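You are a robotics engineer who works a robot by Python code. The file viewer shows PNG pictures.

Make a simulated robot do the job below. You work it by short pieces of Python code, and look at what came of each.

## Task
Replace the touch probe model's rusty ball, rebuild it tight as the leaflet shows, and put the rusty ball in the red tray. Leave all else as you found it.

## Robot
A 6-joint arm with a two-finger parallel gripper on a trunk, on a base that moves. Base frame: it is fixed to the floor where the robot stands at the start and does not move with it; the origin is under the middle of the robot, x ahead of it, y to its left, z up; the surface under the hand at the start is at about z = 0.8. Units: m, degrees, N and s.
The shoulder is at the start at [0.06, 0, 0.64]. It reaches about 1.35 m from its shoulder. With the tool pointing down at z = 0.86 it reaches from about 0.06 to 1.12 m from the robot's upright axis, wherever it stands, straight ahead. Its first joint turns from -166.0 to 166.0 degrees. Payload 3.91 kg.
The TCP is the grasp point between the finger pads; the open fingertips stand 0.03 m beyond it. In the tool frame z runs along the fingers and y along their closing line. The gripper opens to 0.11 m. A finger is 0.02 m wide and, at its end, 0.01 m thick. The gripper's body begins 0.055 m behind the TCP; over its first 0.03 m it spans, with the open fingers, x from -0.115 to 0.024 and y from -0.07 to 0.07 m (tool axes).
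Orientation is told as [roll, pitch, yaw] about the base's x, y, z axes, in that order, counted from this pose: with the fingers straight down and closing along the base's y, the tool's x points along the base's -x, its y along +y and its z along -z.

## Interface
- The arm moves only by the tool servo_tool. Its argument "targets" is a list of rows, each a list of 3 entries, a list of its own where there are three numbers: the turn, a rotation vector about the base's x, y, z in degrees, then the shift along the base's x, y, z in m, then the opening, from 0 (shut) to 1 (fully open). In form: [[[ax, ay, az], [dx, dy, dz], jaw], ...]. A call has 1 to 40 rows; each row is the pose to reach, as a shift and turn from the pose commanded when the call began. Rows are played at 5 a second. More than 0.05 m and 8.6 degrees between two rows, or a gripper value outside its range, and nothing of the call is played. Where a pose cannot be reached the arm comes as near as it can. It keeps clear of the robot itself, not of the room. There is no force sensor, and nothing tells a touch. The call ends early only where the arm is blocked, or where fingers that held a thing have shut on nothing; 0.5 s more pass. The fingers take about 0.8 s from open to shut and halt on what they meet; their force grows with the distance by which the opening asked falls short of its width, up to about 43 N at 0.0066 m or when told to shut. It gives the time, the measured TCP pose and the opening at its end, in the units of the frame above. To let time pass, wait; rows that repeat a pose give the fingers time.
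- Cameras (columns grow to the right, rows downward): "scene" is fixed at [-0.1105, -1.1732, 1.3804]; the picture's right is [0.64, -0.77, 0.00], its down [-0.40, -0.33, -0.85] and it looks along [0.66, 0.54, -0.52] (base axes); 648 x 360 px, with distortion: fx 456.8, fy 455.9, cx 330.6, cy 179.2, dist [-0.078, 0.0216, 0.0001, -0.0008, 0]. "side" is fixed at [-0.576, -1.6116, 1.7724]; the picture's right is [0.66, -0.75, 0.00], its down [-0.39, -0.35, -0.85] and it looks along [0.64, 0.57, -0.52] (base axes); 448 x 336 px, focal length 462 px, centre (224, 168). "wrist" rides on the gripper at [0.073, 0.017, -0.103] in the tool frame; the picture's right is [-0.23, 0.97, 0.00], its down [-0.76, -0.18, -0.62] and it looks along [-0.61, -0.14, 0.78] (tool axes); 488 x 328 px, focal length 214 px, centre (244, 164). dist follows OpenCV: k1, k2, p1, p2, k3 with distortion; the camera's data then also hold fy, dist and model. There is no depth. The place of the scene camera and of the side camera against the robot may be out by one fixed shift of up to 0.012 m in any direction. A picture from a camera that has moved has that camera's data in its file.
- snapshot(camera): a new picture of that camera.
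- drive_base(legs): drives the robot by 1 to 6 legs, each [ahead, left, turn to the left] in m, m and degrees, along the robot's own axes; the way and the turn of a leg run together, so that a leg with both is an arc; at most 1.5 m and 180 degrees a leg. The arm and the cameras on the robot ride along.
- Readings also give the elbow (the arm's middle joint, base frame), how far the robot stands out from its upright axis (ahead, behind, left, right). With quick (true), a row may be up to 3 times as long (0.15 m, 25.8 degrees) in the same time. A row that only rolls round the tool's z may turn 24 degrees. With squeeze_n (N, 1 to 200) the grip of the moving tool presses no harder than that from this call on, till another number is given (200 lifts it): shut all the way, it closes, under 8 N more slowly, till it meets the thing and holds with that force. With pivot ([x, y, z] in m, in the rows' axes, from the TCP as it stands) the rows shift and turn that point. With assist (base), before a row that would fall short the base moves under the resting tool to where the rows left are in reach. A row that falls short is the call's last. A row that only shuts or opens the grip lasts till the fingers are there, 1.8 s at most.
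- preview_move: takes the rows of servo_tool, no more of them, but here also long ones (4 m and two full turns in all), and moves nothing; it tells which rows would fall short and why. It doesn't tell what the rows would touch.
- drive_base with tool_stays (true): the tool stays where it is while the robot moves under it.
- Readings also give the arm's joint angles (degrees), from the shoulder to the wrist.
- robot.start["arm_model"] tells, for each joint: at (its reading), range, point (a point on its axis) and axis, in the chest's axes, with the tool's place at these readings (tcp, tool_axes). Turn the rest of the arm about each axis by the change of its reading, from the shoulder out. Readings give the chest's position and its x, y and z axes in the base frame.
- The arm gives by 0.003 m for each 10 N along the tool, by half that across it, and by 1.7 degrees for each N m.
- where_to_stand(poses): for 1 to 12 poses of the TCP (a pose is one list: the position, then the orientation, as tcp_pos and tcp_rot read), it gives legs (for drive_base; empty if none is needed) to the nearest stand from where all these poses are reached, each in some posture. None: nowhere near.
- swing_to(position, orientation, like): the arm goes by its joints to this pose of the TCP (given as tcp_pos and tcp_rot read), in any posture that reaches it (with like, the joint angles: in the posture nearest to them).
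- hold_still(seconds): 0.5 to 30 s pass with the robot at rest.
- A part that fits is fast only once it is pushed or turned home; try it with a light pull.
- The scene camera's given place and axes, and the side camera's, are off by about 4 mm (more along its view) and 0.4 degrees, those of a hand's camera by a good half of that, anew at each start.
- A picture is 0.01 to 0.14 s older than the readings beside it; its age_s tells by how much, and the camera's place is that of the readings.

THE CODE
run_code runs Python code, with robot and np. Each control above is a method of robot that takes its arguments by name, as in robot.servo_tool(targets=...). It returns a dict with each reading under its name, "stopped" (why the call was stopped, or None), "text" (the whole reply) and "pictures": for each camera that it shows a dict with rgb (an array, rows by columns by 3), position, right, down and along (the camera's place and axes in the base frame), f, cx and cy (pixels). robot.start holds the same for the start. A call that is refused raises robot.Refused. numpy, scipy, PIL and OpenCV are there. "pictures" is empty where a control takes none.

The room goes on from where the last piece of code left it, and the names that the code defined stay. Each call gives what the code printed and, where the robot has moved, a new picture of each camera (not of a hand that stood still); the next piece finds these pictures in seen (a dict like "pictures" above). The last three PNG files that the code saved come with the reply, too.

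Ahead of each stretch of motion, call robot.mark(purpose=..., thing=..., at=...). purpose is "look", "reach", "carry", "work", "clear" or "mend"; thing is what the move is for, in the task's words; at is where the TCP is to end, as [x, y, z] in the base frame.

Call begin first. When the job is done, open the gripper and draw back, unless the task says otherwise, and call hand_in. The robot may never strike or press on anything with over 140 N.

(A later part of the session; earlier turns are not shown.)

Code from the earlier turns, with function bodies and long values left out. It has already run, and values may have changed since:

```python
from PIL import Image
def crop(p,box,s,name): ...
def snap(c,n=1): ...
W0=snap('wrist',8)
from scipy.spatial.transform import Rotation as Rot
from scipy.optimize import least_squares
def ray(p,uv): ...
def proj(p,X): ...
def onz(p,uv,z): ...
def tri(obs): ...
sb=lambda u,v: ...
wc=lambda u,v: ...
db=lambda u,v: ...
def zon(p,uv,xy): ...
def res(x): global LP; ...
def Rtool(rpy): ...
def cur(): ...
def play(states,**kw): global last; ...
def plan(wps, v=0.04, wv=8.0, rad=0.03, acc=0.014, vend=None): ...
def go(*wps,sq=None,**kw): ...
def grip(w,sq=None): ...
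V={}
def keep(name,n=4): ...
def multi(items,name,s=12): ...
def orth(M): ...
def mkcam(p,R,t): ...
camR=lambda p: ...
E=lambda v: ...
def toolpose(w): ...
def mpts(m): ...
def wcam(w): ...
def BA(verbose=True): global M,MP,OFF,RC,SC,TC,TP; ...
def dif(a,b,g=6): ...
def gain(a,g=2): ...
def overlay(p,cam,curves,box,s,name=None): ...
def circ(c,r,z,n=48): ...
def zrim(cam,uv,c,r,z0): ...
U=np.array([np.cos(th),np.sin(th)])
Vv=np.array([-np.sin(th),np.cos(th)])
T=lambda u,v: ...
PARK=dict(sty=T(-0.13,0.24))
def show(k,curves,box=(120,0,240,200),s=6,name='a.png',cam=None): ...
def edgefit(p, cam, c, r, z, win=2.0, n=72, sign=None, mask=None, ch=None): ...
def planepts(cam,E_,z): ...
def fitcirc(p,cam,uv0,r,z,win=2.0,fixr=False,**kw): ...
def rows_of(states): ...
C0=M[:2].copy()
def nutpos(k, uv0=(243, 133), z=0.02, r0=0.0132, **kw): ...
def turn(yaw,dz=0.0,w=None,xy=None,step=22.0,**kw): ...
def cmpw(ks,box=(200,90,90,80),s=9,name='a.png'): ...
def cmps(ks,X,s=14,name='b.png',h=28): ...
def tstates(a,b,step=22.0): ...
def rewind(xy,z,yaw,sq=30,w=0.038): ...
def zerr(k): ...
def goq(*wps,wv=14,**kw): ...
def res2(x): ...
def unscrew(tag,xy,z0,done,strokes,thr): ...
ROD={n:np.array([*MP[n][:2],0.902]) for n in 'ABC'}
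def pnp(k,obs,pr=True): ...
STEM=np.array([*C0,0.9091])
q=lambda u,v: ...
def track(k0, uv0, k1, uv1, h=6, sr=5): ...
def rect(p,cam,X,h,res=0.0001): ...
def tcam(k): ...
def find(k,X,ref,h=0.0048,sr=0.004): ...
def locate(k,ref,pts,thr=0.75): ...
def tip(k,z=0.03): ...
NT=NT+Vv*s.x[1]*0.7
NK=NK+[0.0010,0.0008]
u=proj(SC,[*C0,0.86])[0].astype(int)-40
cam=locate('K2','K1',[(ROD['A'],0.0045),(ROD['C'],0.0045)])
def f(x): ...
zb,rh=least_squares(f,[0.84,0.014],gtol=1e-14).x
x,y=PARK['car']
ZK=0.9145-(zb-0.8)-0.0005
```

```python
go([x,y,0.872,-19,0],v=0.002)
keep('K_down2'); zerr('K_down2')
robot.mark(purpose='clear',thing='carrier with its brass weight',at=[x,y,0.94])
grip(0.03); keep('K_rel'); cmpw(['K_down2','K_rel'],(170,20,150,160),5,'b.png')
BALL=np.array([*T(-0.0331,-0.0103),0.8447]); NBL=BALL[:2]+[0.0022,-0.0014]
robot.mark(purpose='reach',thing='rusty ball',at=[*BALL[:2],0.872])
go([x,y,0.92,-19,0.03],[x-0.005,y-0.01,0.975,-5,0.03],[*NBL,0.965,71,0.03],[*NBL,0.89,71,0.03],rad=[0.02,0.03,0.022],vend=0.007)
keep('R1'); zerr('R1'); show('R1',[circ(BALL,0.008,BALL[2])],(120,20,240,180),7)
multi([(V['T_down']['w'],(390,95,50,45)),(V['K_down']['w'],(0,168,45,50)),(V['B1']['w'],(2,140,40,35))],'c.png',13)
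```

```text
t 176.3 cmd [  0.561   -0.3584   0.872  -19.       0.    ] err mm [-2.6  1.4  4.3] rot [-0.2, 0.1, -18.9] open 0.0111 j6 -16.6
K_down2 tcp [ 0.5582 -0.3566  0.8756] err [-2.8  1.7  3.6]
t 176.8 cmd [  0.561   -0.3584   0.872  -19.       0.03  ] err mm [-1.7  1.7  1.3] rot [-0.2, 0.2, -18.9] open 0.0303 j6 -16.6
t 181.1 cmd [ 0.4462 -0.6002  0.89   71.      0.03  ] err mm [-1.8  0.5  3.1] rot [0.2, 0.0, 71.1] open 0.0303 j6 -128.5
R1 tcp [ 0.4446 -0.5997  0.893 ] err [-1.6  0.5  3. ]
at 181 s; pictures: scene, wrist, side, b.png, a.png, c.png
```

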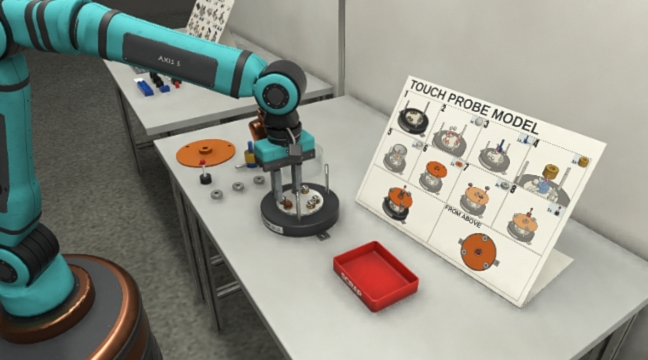

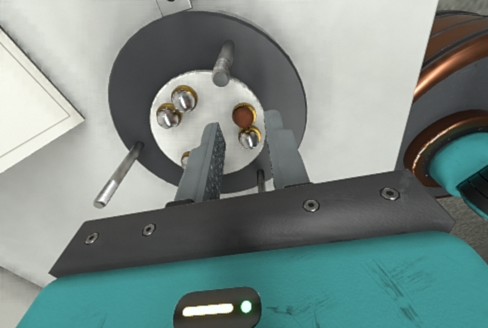

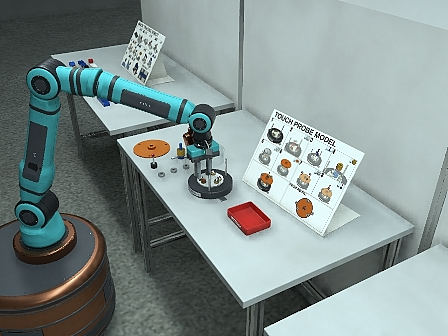

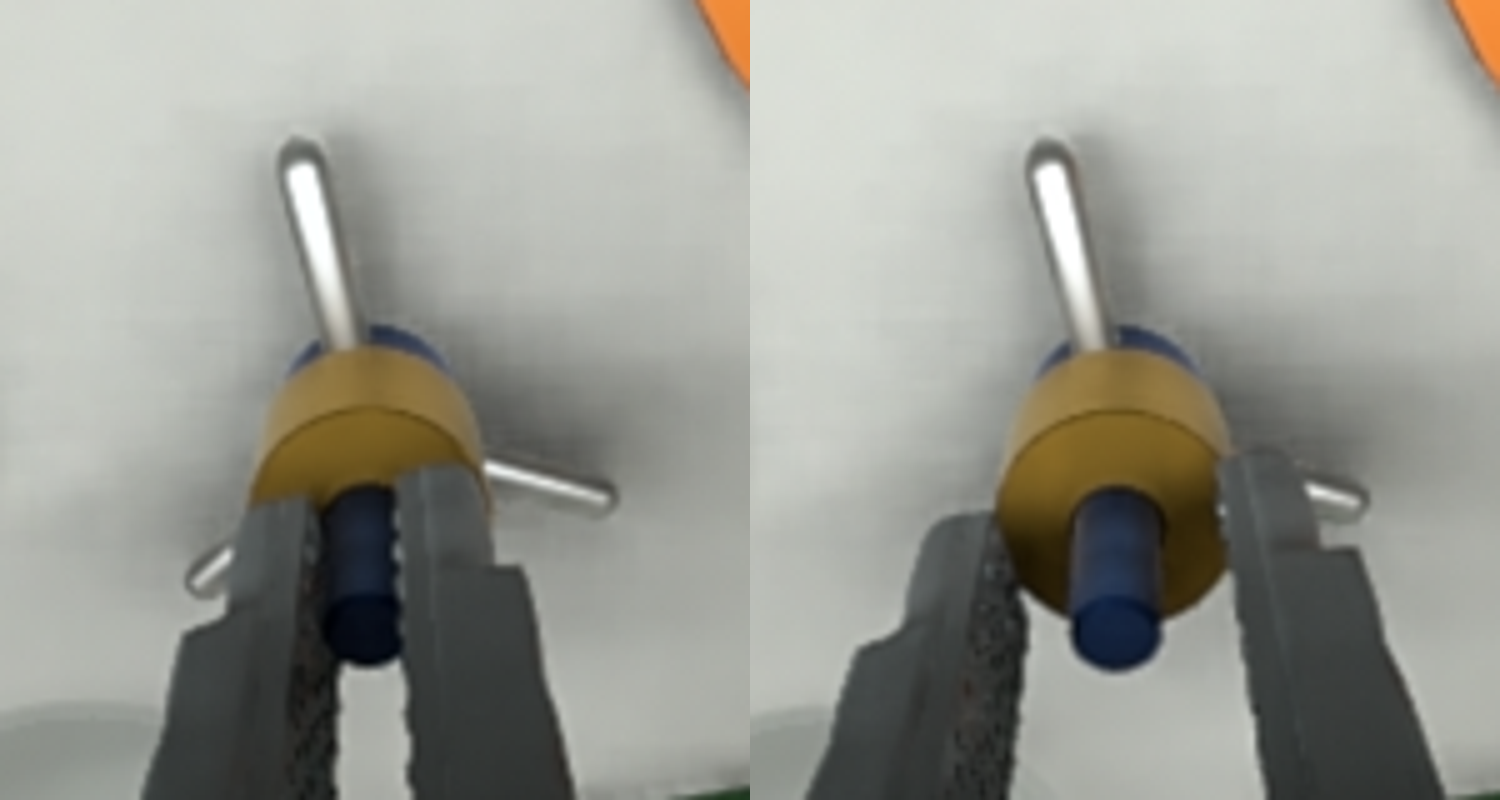

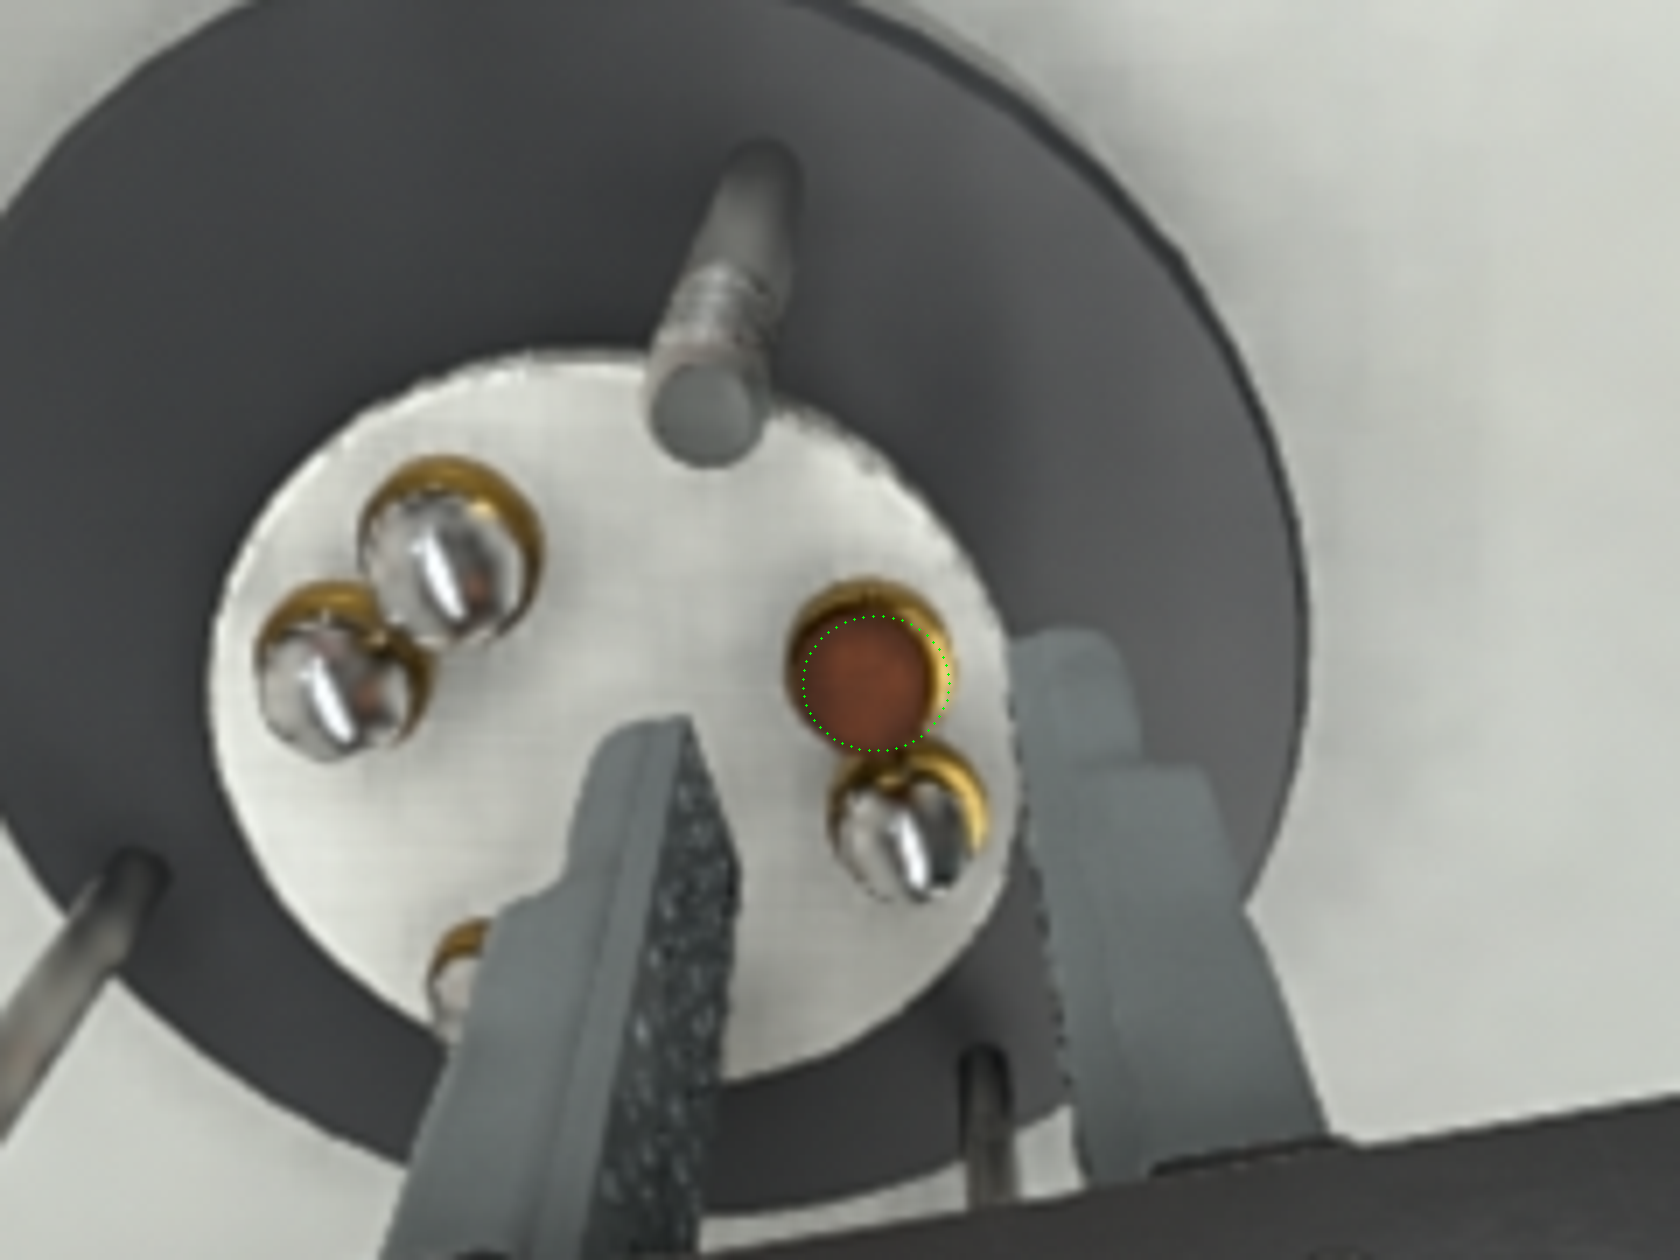

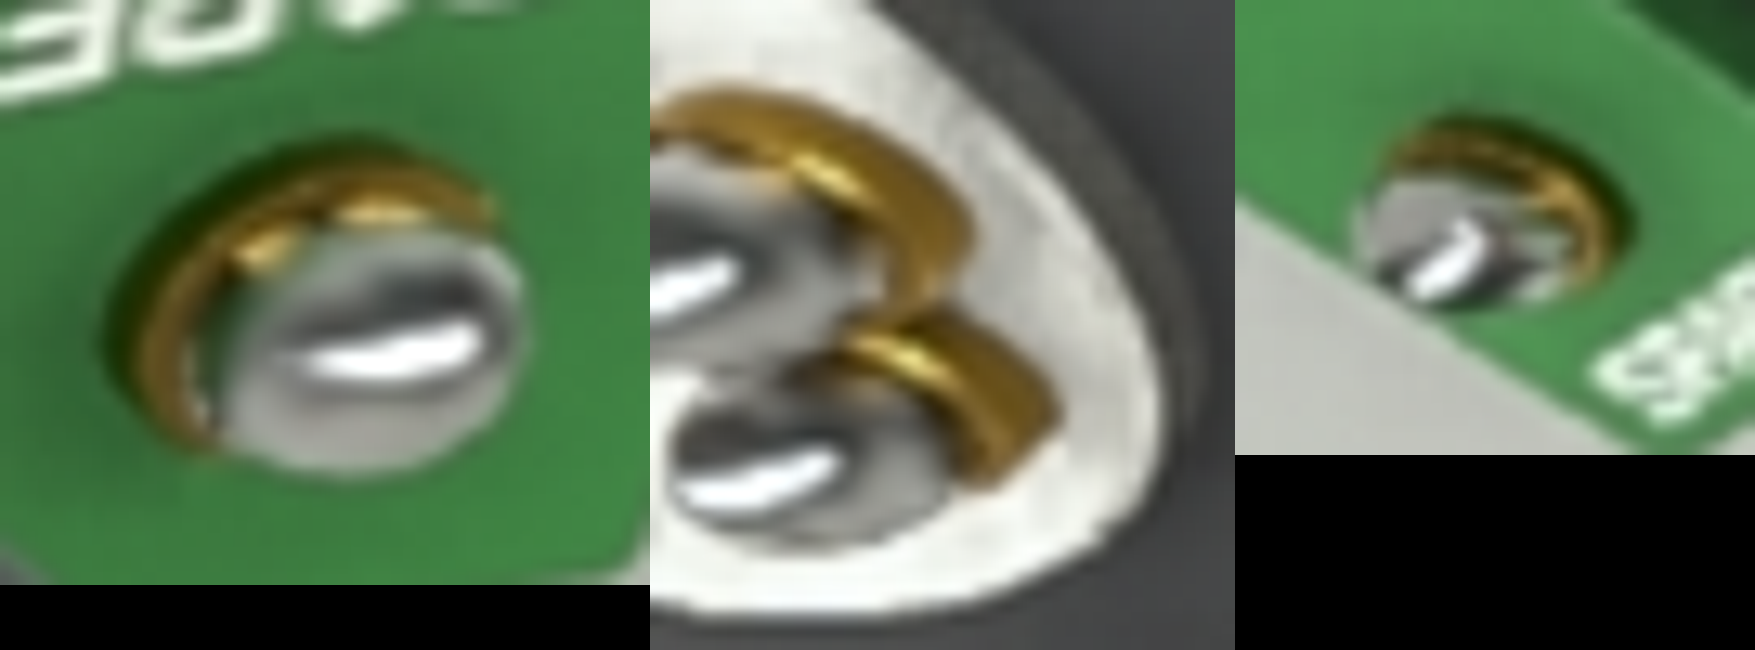

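```python
q2=lambda u,v:(120+u/7,20+v/7)
cam=pnp('R1',[(ROD['C'],q2(707,414)),(np.array([*MP['B'][:2],0.83]),q2(135,878)),(np.array([*MP['A'][:2],0.83]),q2(983,1062)),(np.array([*MP['C'][:2],0.83]),q2(763,183))])
print(tri([(cam,q2(866,682)),(tcam('K1'),q2(721,337))]))
for z in (0.833,0.835,0.837):
    for k in ('R1','K1'):
        c_=tcam(k); print(z,k,fitcirc(V[k]['w'],c_,proj(c_,[*C0,z])[0],0.048,z,win=3,n=120,sign=-1)[:2])
BP=[C0+E([0,0,a])[:2,:2]@(-0.033*U+s_*0.0103*Vv) for a in (0,120,240) for s_ in (-1,1)]
def sph(cam,X,r,n=40):
    d=X-cam['position']; d/=np.linalg.norm(d); a=np.cross(d,[0.1,0,1]); a/=np.linalg.norm(a); b=np.cross(d,a); t=np.linspace(0,2*np.pi,n)[:,None]; return X+r*(a*np.cos(t)+b*np.sin(t))
def mod(cam): return [circ(p,0.01,z,40) for p in BP for z in (0.836,0.841)]+[sph(cam,np.array([*p,0.8447]),0.008) for p in BP]+[circ(C0,0.048,0.836,120)]
overlay(V['R1']['w'],cam,mod(cam),(145,75,125,85),13,'a.png')
c_=wcam(V['K_down']['w']); a=overlay(V['K_down']['w'],c_,mod(c_),(0,165,45,55),18); b=overlay(V['K_down']['s'],SC,mod(SC),(272,175,55,55),18); Image.fromarray(np.hstack([a,b])).save('b.png')
print('spare',tri([(wcam(V['T_down']['w']),(390+362/13,95+348/13)),(wcam(V['B1']['w']),(2+(1465-1235)/13,140+242/13)),(wcam(V['A6']['w']),(45.5,185.5)),(SC,sb(360,118))]))
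```

```text
R1 tcp [ 0.4443 -0.6001  0.8924] tip [ 0.4441 -0.6001  0.8624] tip-cmd [-2.1  0.1  2.4] rpy [ 0.43 -0.01 71.2 ] res [-0.23 -0.01  0.42 -0.42  0.06  0.57  0.02 -0.1 ]
(array([ 0.4446, -0.599 ,  0.842 ]), [array([-0.,  0.]), array([-0., -0.])])
0.833 R1 (array([ 0.479 , -0.5994]), np.float64(0.049344600516325894))
0.833 K1 (array([ 0.4793, -0.6005]), np.float64(0.049392117368569924))
0.835 R1 (array([ 0.478 , -0.6002]), np.float64(0.04873254418702628))
0.835 K1 (array([ 0.4786, -0.6001]), np.float64(0.04885843738954261))
0.837 R1 (array([ 0.4771, -0.6009]), np.float64(0.04812003418318181))
0.837 K1 (array([ 0.4779, -0.5997]), np.float64(0.04832478594413434))
spare (array([ 0.6969, -0.3591,  0.8201]), [array([-0.6,  0.4]), array([ 0. , -0.3]), array([-0.7, -0.4]), array([-0.6, -0.1])])
at 181 s; pictures: a.png, b.png
```

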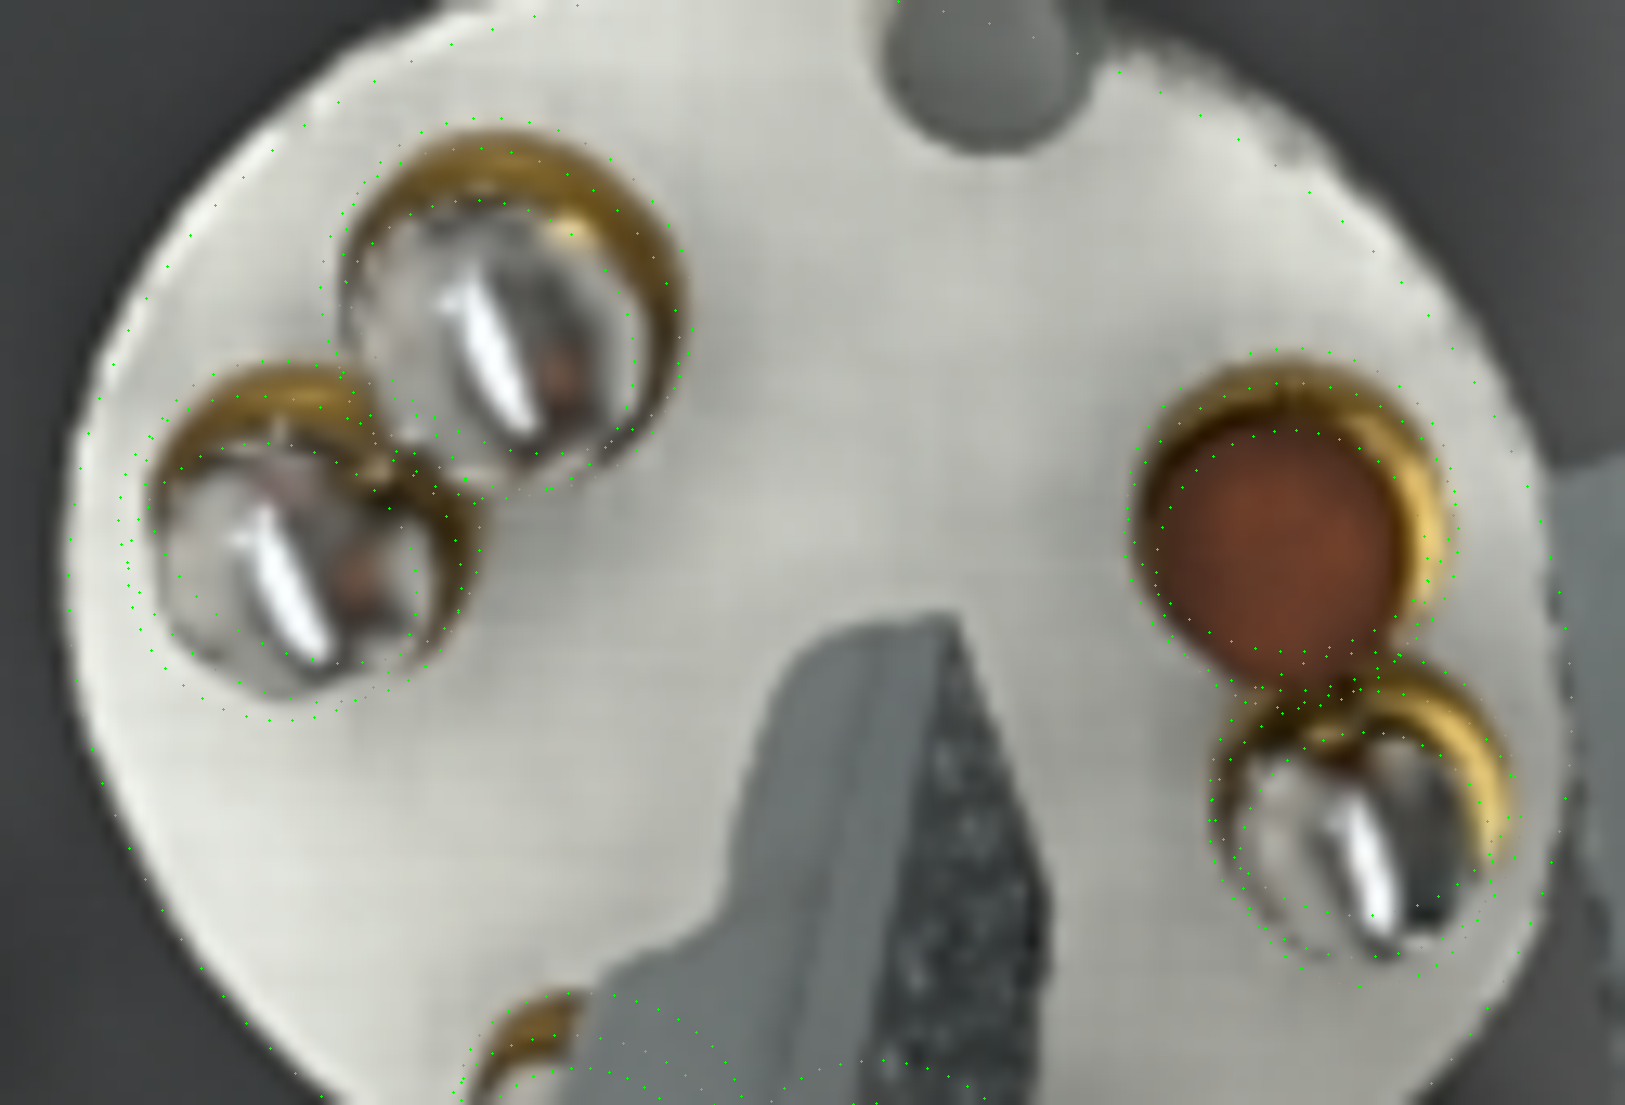

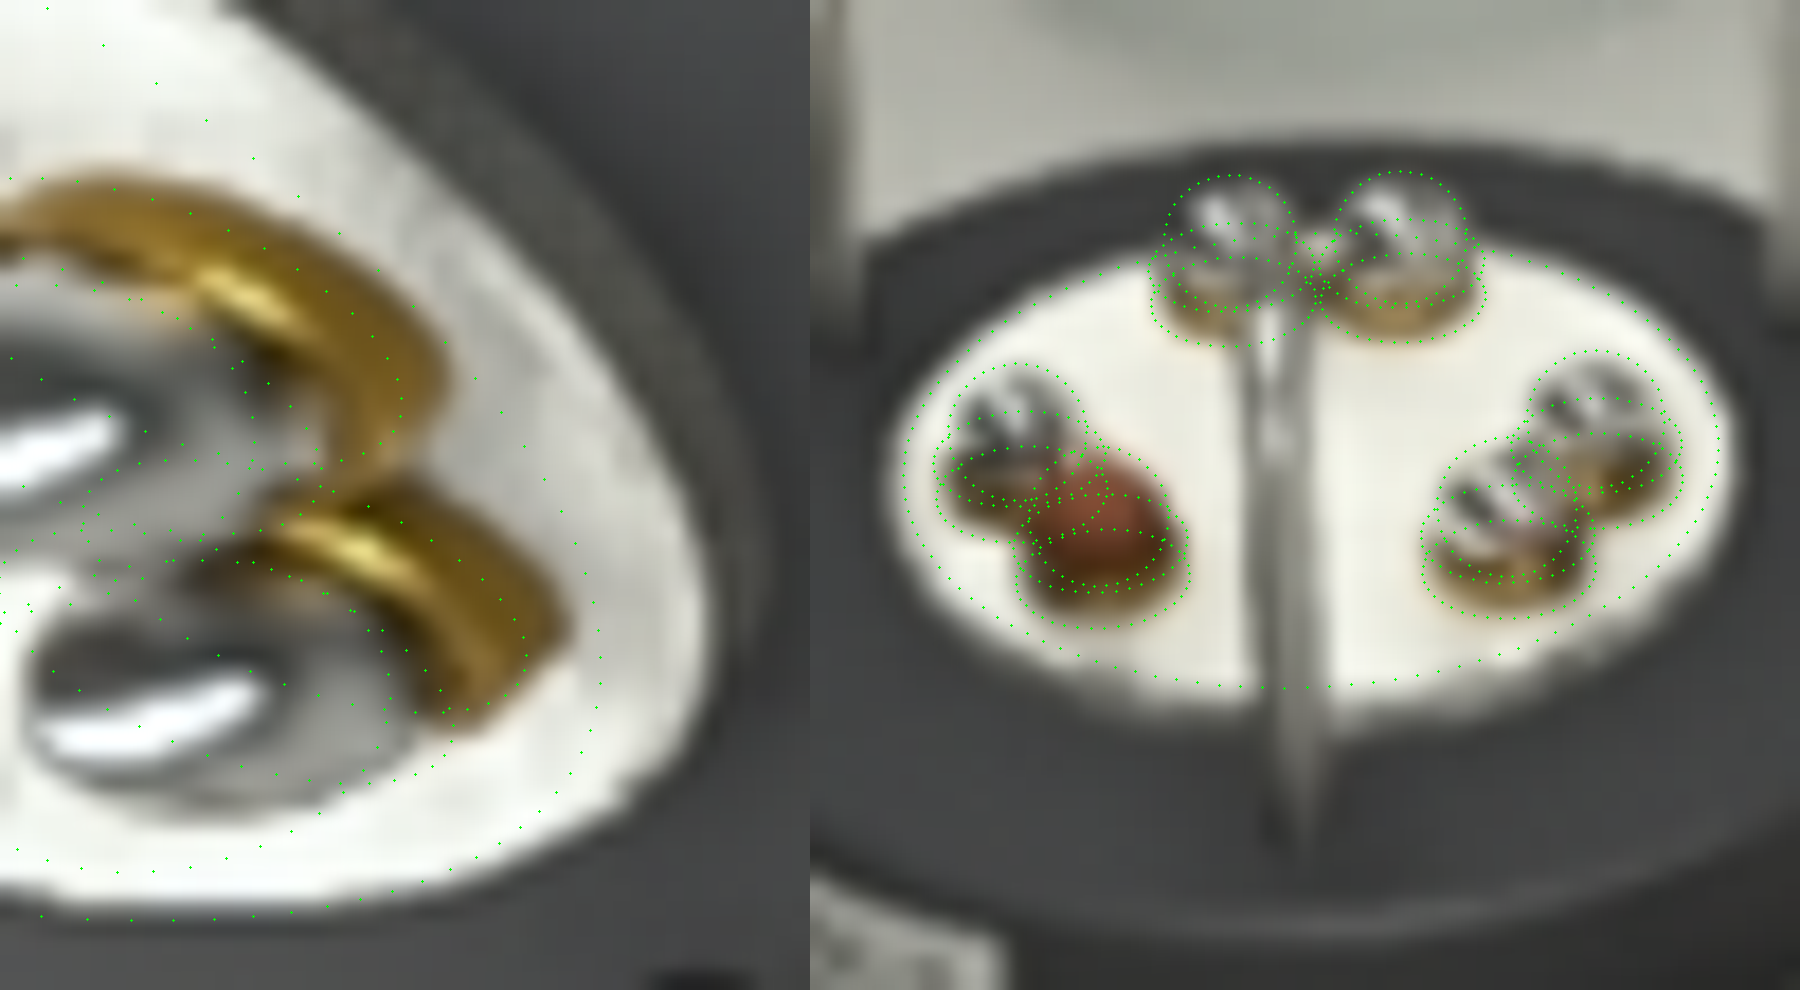

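```python
BALL=np.array([0.4443,-0.5989,0.8433]); NBL=NBL+[0.0004,0.0009]
go([*NBL,0.868,71,0.028],v=0.008,acc=0.005)
keep('R2'); zerr('R2')
def platfit(k,mask=None,extra=[]):
    w=V[k]['w']; cam=wcam(w)
    for it in range(2):
        E_=edgefit(w,cam,C0,0.0489,0.8345,3 if it==0 else 1.5,120,sign=-1,mask=mask); R0,t0=toolpose(w)
        def f(e):
            R=E(e[:3])@R0; t=t0+e[3:]/1000; c=mkcam(W0,R@RC,t+R@TC)
            return np.concatenate([e[:3]/0.15,e[3:]/1.2,(t-w['tcp'])/0.0012,Rot.from_matrix(R@Rtool(w['rot']).T).as_rotvec(degrees=True)/0.15,np.tanh((np.linalg.norm(planepts(c,E_,0.8345)-C0,axis=1)-0.0489)/(0.002 if it==0 else 0.0008))]+[(proj(c,X)[0]-uv)/0.25 for X,uv in extra])
        s=least_squares(f,np.zeros(6)); R=E(s.x[:3])@R0; t=t0+s.x[3:]/1000; TP[k]=(R,t); cam=tcam(k)
    print(k,'tip',tip(k),'tip-cmd',np.round((tip(k)+[0,0,0.03]-w['cmd'][:3])*1000,1),'rpy',np.round(Rot.from_matrix(R@np.diag([-1,1,-1])).as_euler('xyz',degrees=True),2),len(E_)); return cam
uv,sc=find('R2',ROD['C'],'R1',0.0045); print(uv,sc)
cam=platfit('R2',extra=[(ROD['C'],uv)])
overlay(V['R2']['w'],cam,[sph(cam,BALL,0.008),circ(C0,0.0489,0.8345,120)],(140,70,150,110),10,'a.png'); cmps(['R2'],BALL,18)
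```

```text
t 182.5 cmd [ 0.4466 -0.5993  0.868  71.      0.028 ] err mm [-2.3  1.5  2.2] rot [-0.1, 0.3, 71.1] open 0.0272 j6 -128.4
R2 tcp [ 0.445  -0.5978  0.8696] err [-1.6  1.5  1.6]
[212.4779  94.1653] 0.89658767
R2 tip [ 0.4448 -0.5983  0.8401] tip-cmd [-1.9  1.   2.1] rpy [-0.07  0.17 71.26] 82
at 182 s; pictures: scene, wrist, side, a.png, b.png
```

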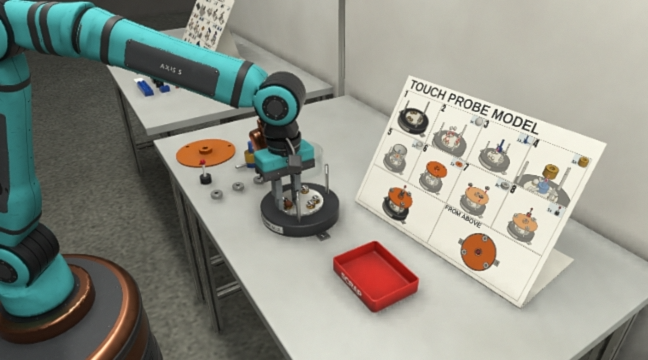

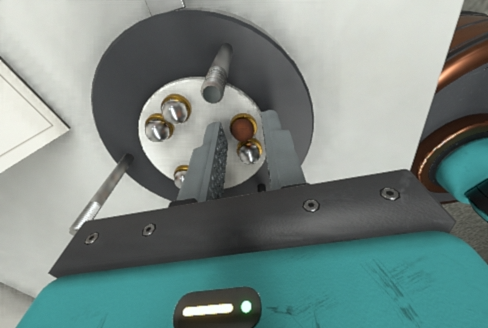

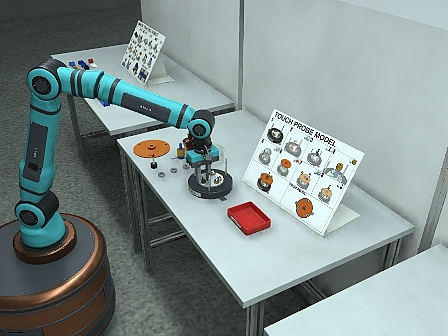

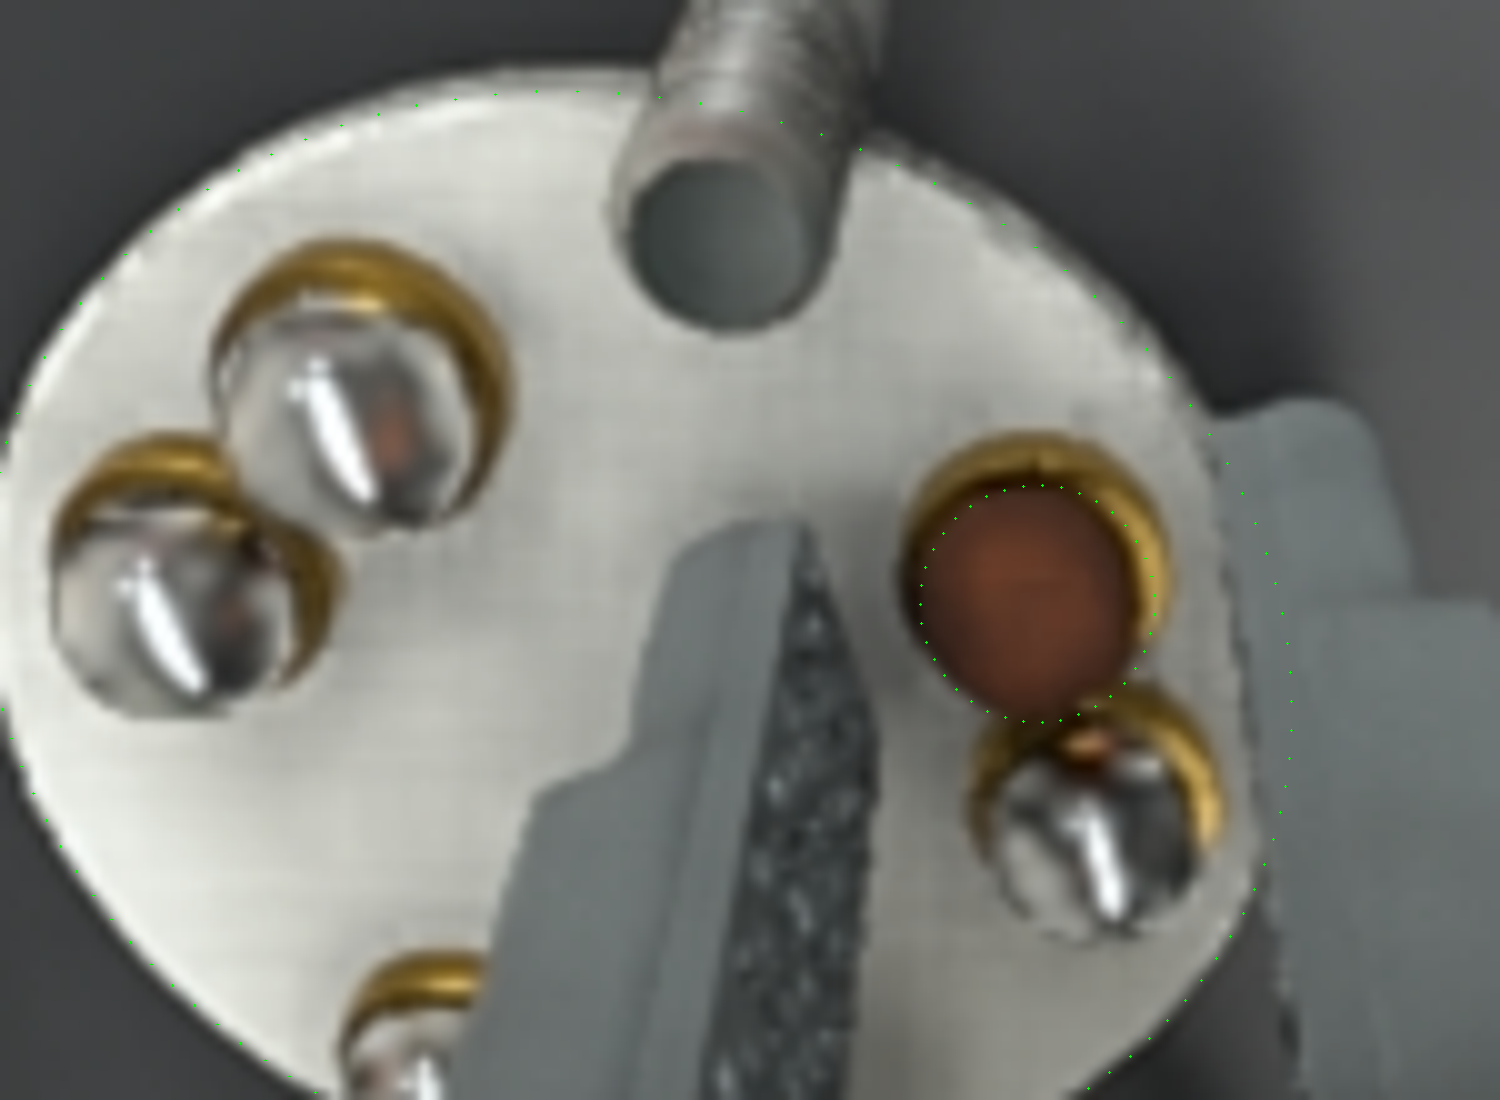

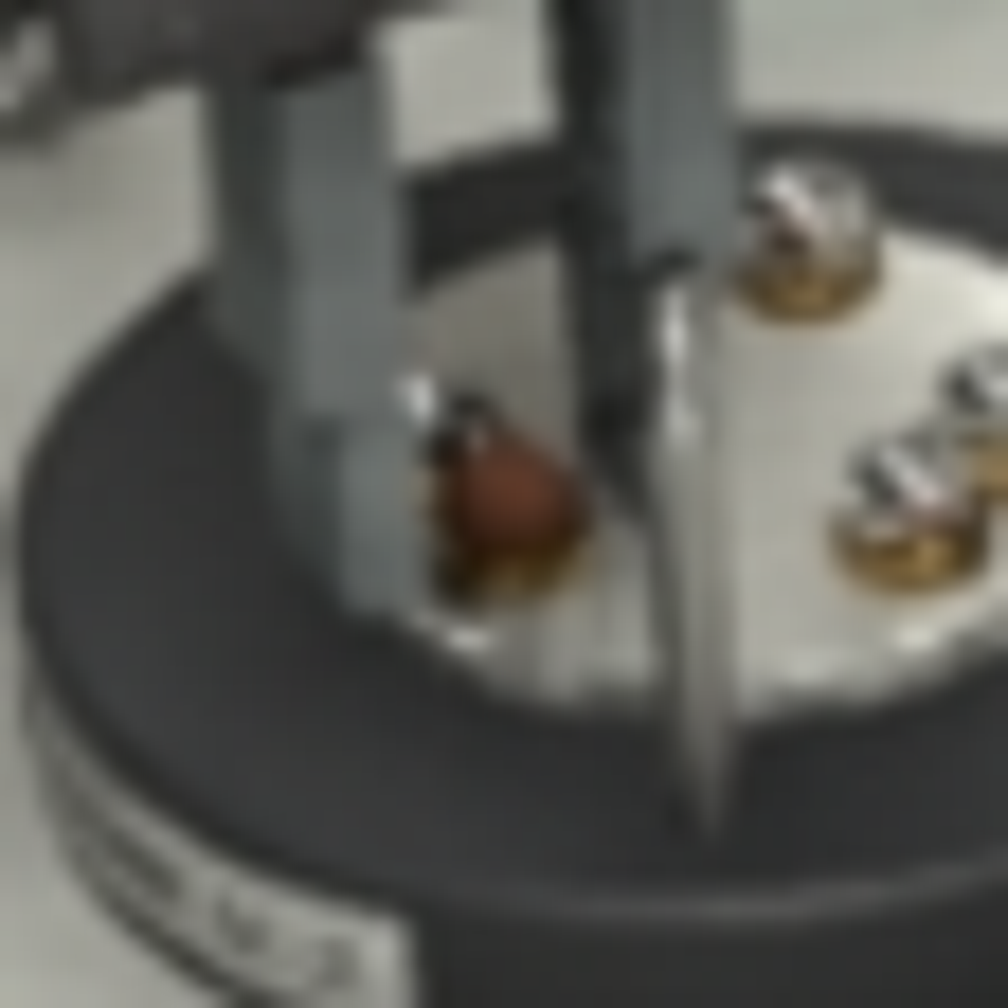

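```python
grip(0,sq=15)
keep('R3'); zerr('R3'); cmpw(['R2','R3']); cmps(['R2','R3'],BALL)
```

```text
t 183.4 cmd [ 0.4466 -0.5993  0.868  71.      0.    ] err mm [-2.1  1.4  2.5] rot [0.0, 0.2, 71.1] open 0.0195 j6 -128.4
R3 tcp [ 0.4452 -0.5979  0.8699] err [-1.4  1.4  1.9]
at 183 s; pictures: scene, wrist, side, a.png, b.png
```

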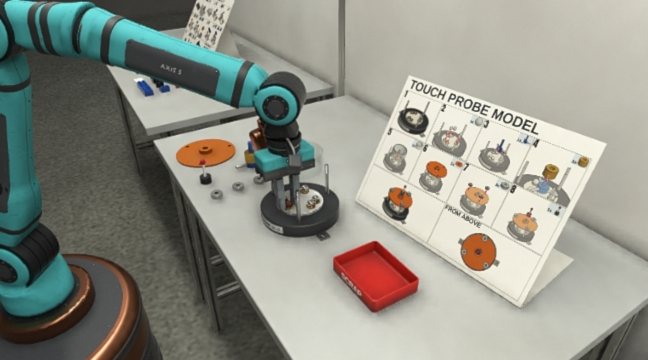

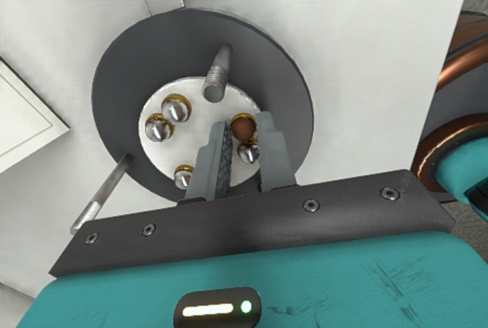

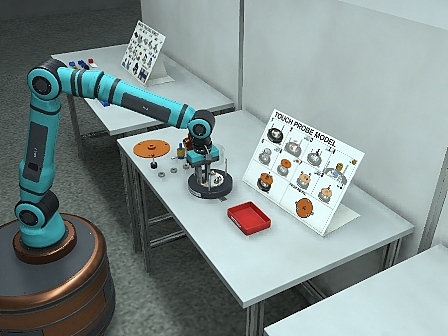

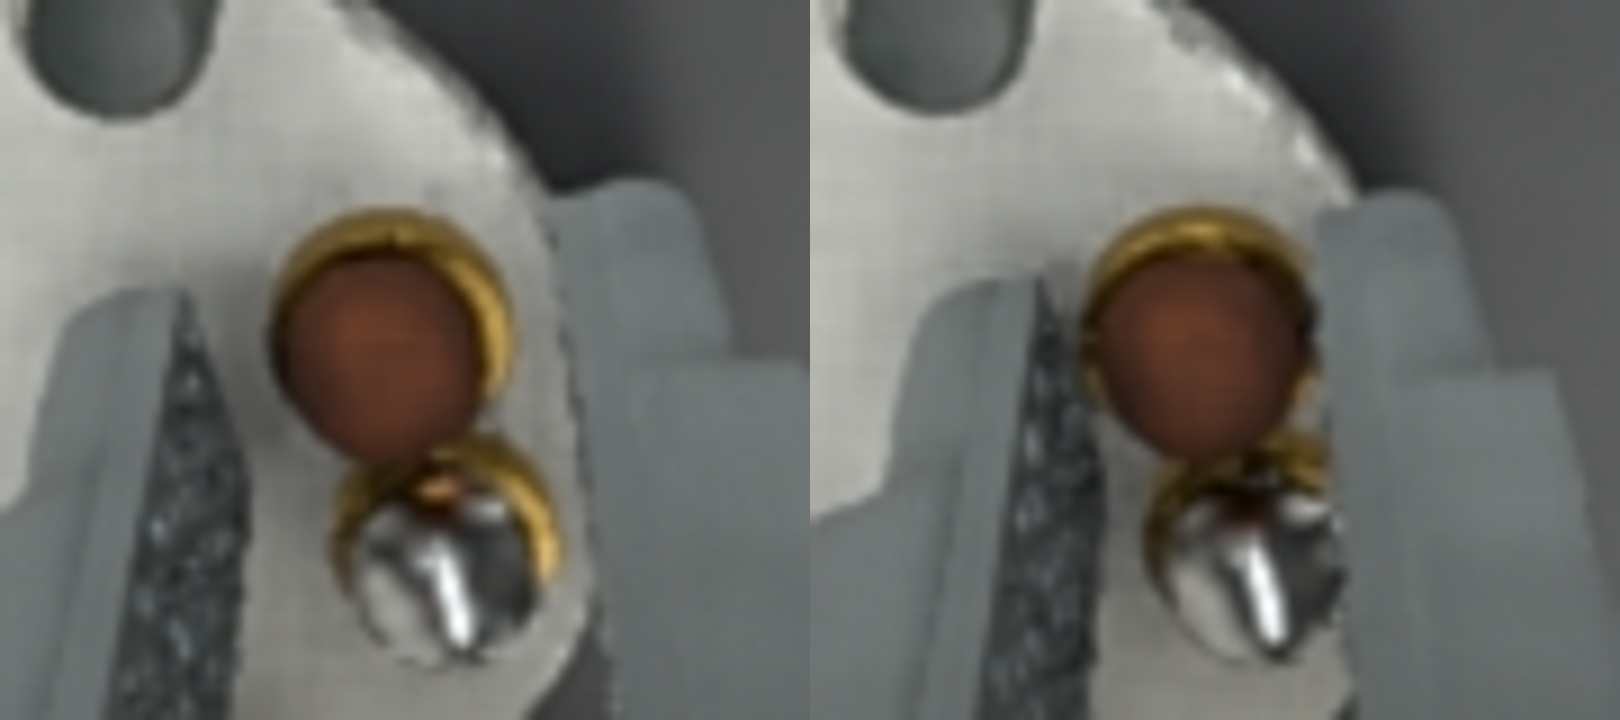

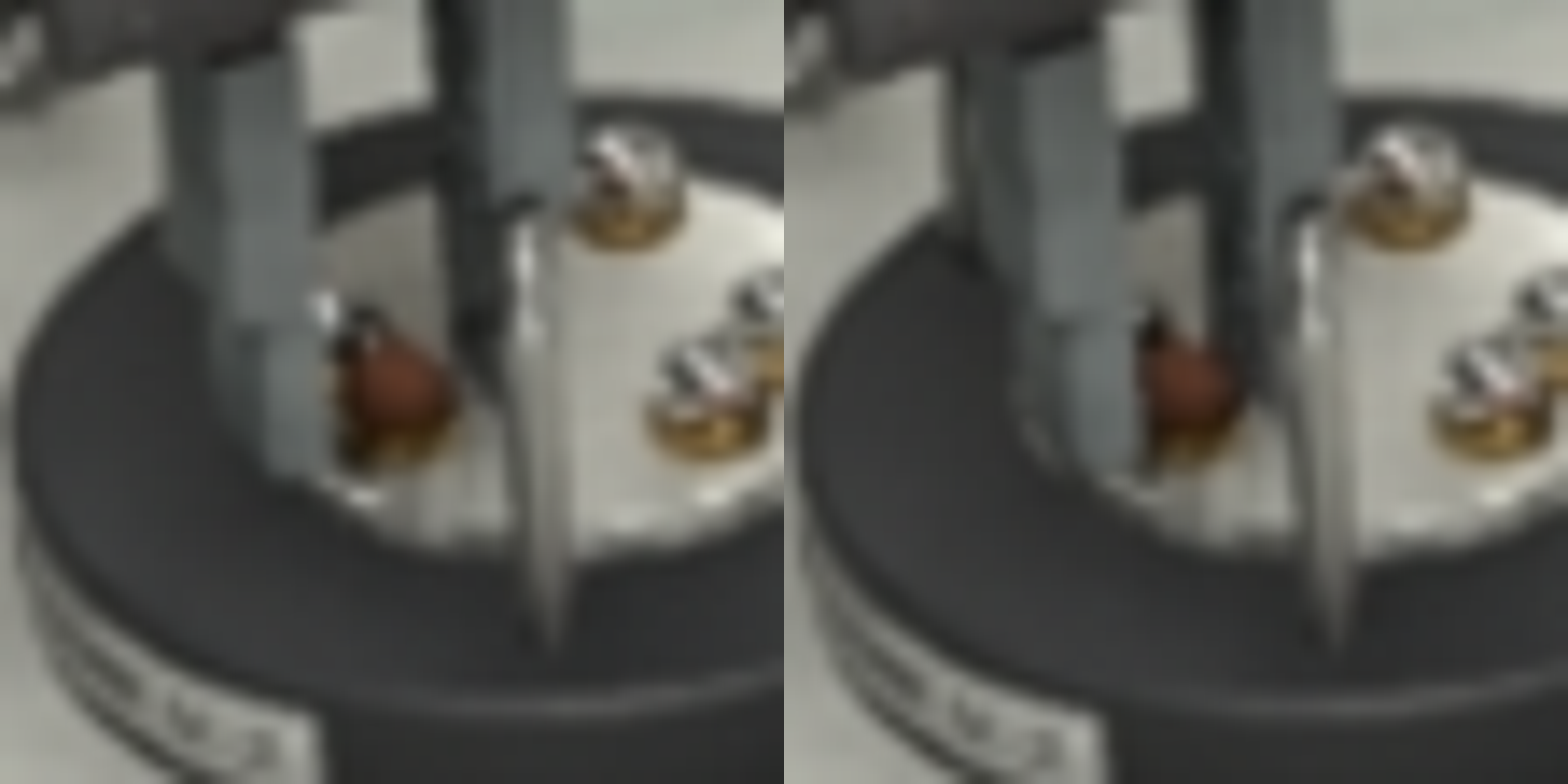

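```python
robot.mark(purpose='mend',thing='rusty ball',at=[*BALL[:2],0.8714])
NBL=NBL+[-0.0001,-0.0005]
grip(0.024)
play([[*NBL,0.8693,71,0.024]])
grip(0,sq=15)
keep('R4'); zerr('R4'); cmpw(['R3','R4']); cmps(['R3','R4'],BALL)
for k in ('R3','R4'):
    uv,sc=find(k,ROD['C'],'R2',0.0045); cam=platfit(k,extra=[(ROD['C'],uv)])
```

```text
t 184.0 cmd [ 0.4466 -0.5993  0.868  71.      0.024 ] err mm [-1.7  1.1  1.5] rot [0.1, 0.2, 71.1] open 0.0234 j6 -128.3
t 184.5 cmd [ 0.4465 -0.5998  0.8693 71.      0.024 ] err mm [-2.5  1.2  1.5] rot [0.1, 0.2, 71.1] open 0.0234 j6 -128.4
t 186.0 cmd [ 0.4465 -0.5998  0.8693 71.      0.    ] err mm [-3.   1.4  1.6] rot [-0.1, 0.1, 71.1] open 0.0147 j6 -128.6
R4 tcp [ 0.4434 -0.5987  0.8714] err [-3.1  1.1  2.1]
R3 tip [ 0.445  -0.5982  0.8403] tip-cmd [-1.6  1.1  2.3] rpy [ 0.02  0.12 71.23] 74
R4 tip [ 0.4447 -0.5989  0.8418] tip-cmd [-1.8  0.9  2.5] rpy [-0.11 -0.   71.22] 68
at 186 s; pictures: scene, wrist, side, a.png, b.png
```

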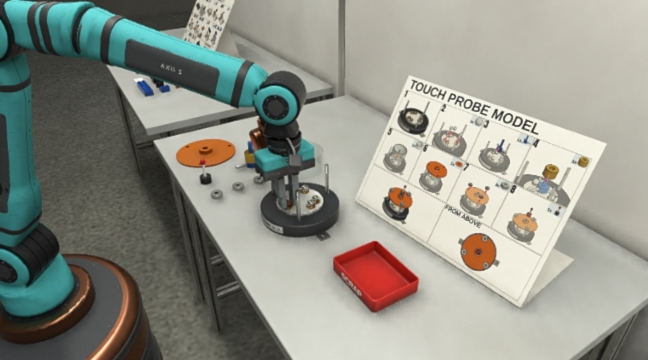

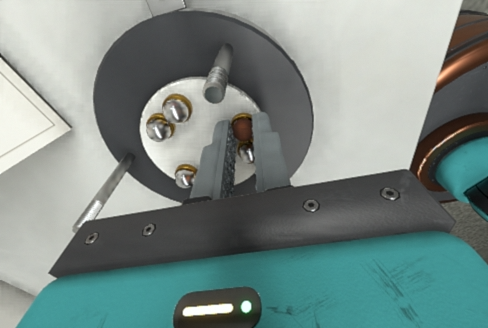

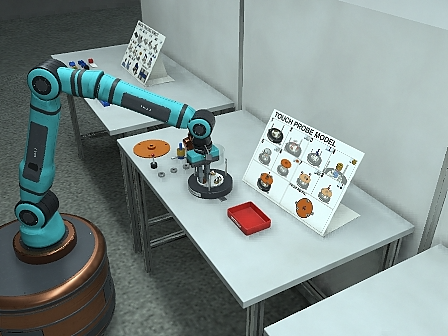

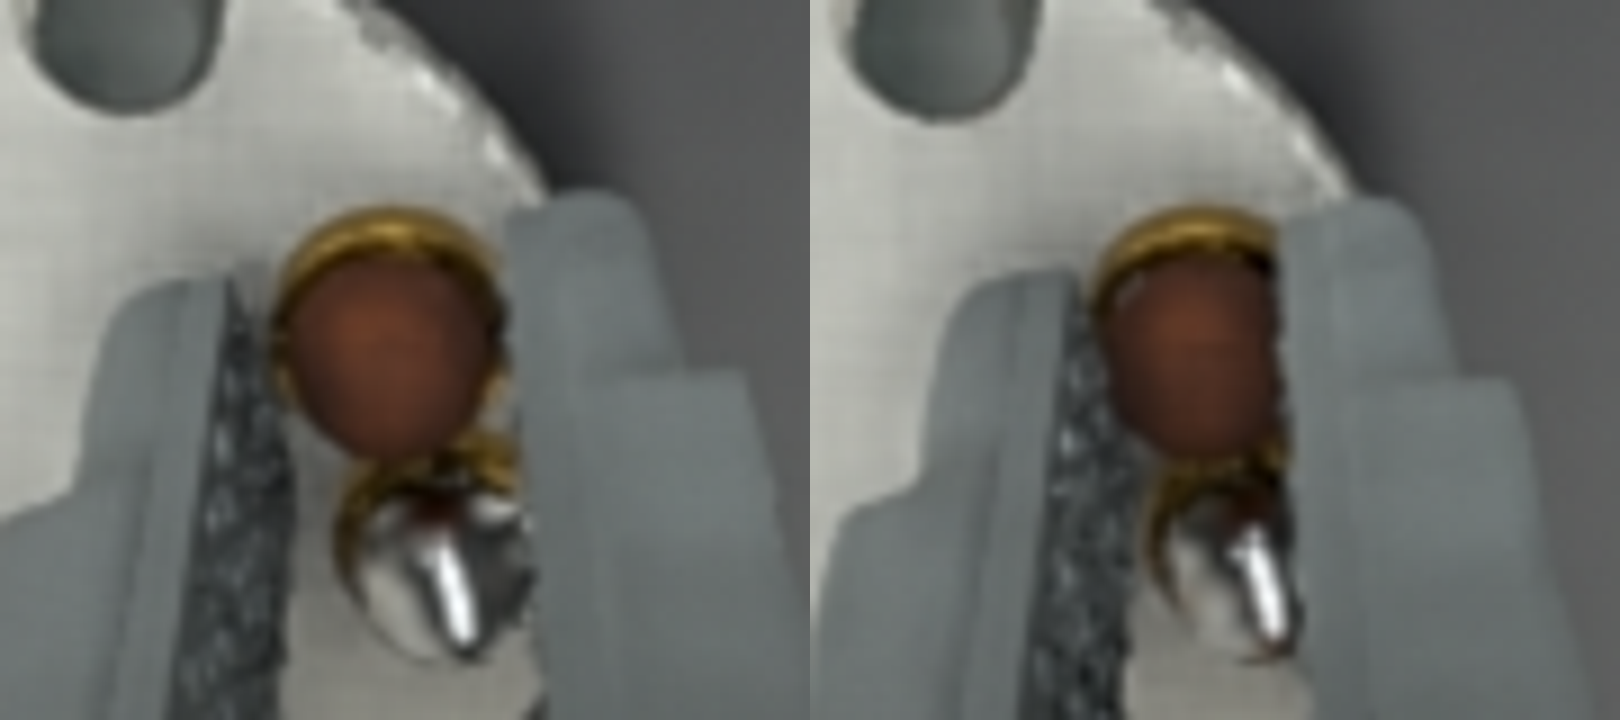

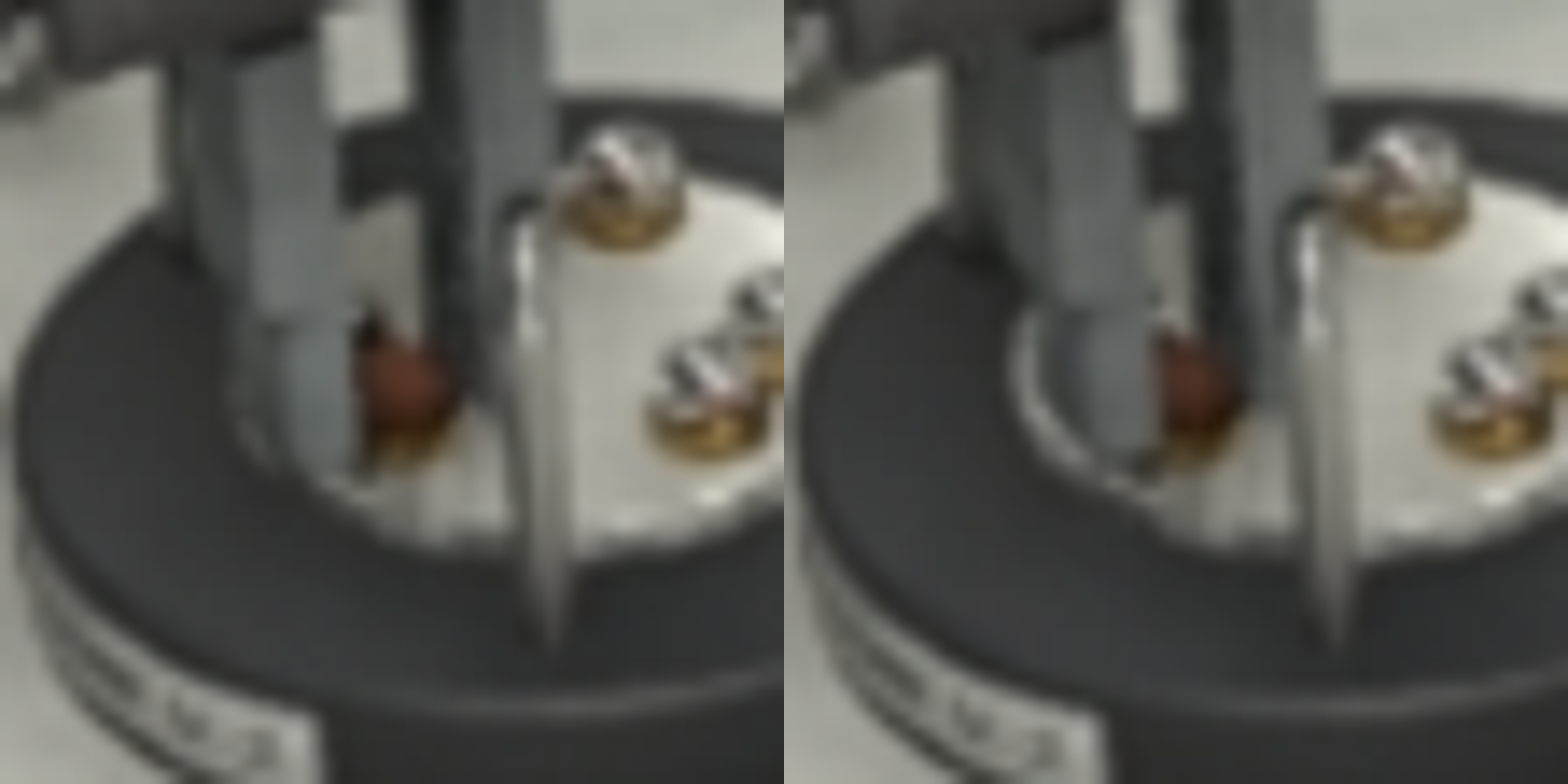

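```python
c_=wcam(V['B_1160']['w'])
TR=[tri([(c_,a),(SC,b)]) for a,b in [((134,169),(375,241)),((82,219),(419,280)),((9,184),(375,303))]]; print(TR)
TRAY=(TR[0][0]+TR[2][0])/2; print(TRAY)
robot.mark(purpose='carry',thing='rusty ball',at=[*TRAY[:2],0.84])
go([*NBL,0.884,71,0],v=0.008,acc=0.004)
keep('R5'); zerr('R5'); cmpw(['R4','R5']); cmps(['R4','R5'],BALL)
crop(V['B_1160']['w'],(0,110,145,230),9,'c.png')
```

```text
[(array([ 0.4794, -0.788 ,  0.8165]), [array([1.8, 3.7]), array([-2.4,  1.4])]), (array([ 0.4351, -0.9148,  0.8265]), [array([0.1, 0.1]), array([-0.1,  0.1])]), (array([ 0.3449, -0.8856,  0.8261]), [array([0.2, 0.3]), array([-0.3,  0.1])])]
[ 0.4121 -0.8368  0.8213]
t 187.3 cmd [ 0.4465 -0.5998  0.884  71.      0.    ] err mm [-3.   0.8  1. ] rot [-0.1, 0.1, 71.1] open 0.0147 j6 -128.6
R5 tcp [ 0.4433 -0.5982  0.885 ] err [-3.2  1.6  1. ]
at 187 s; pictures: scene, wrist, side, a.png, b.png, c.png
```

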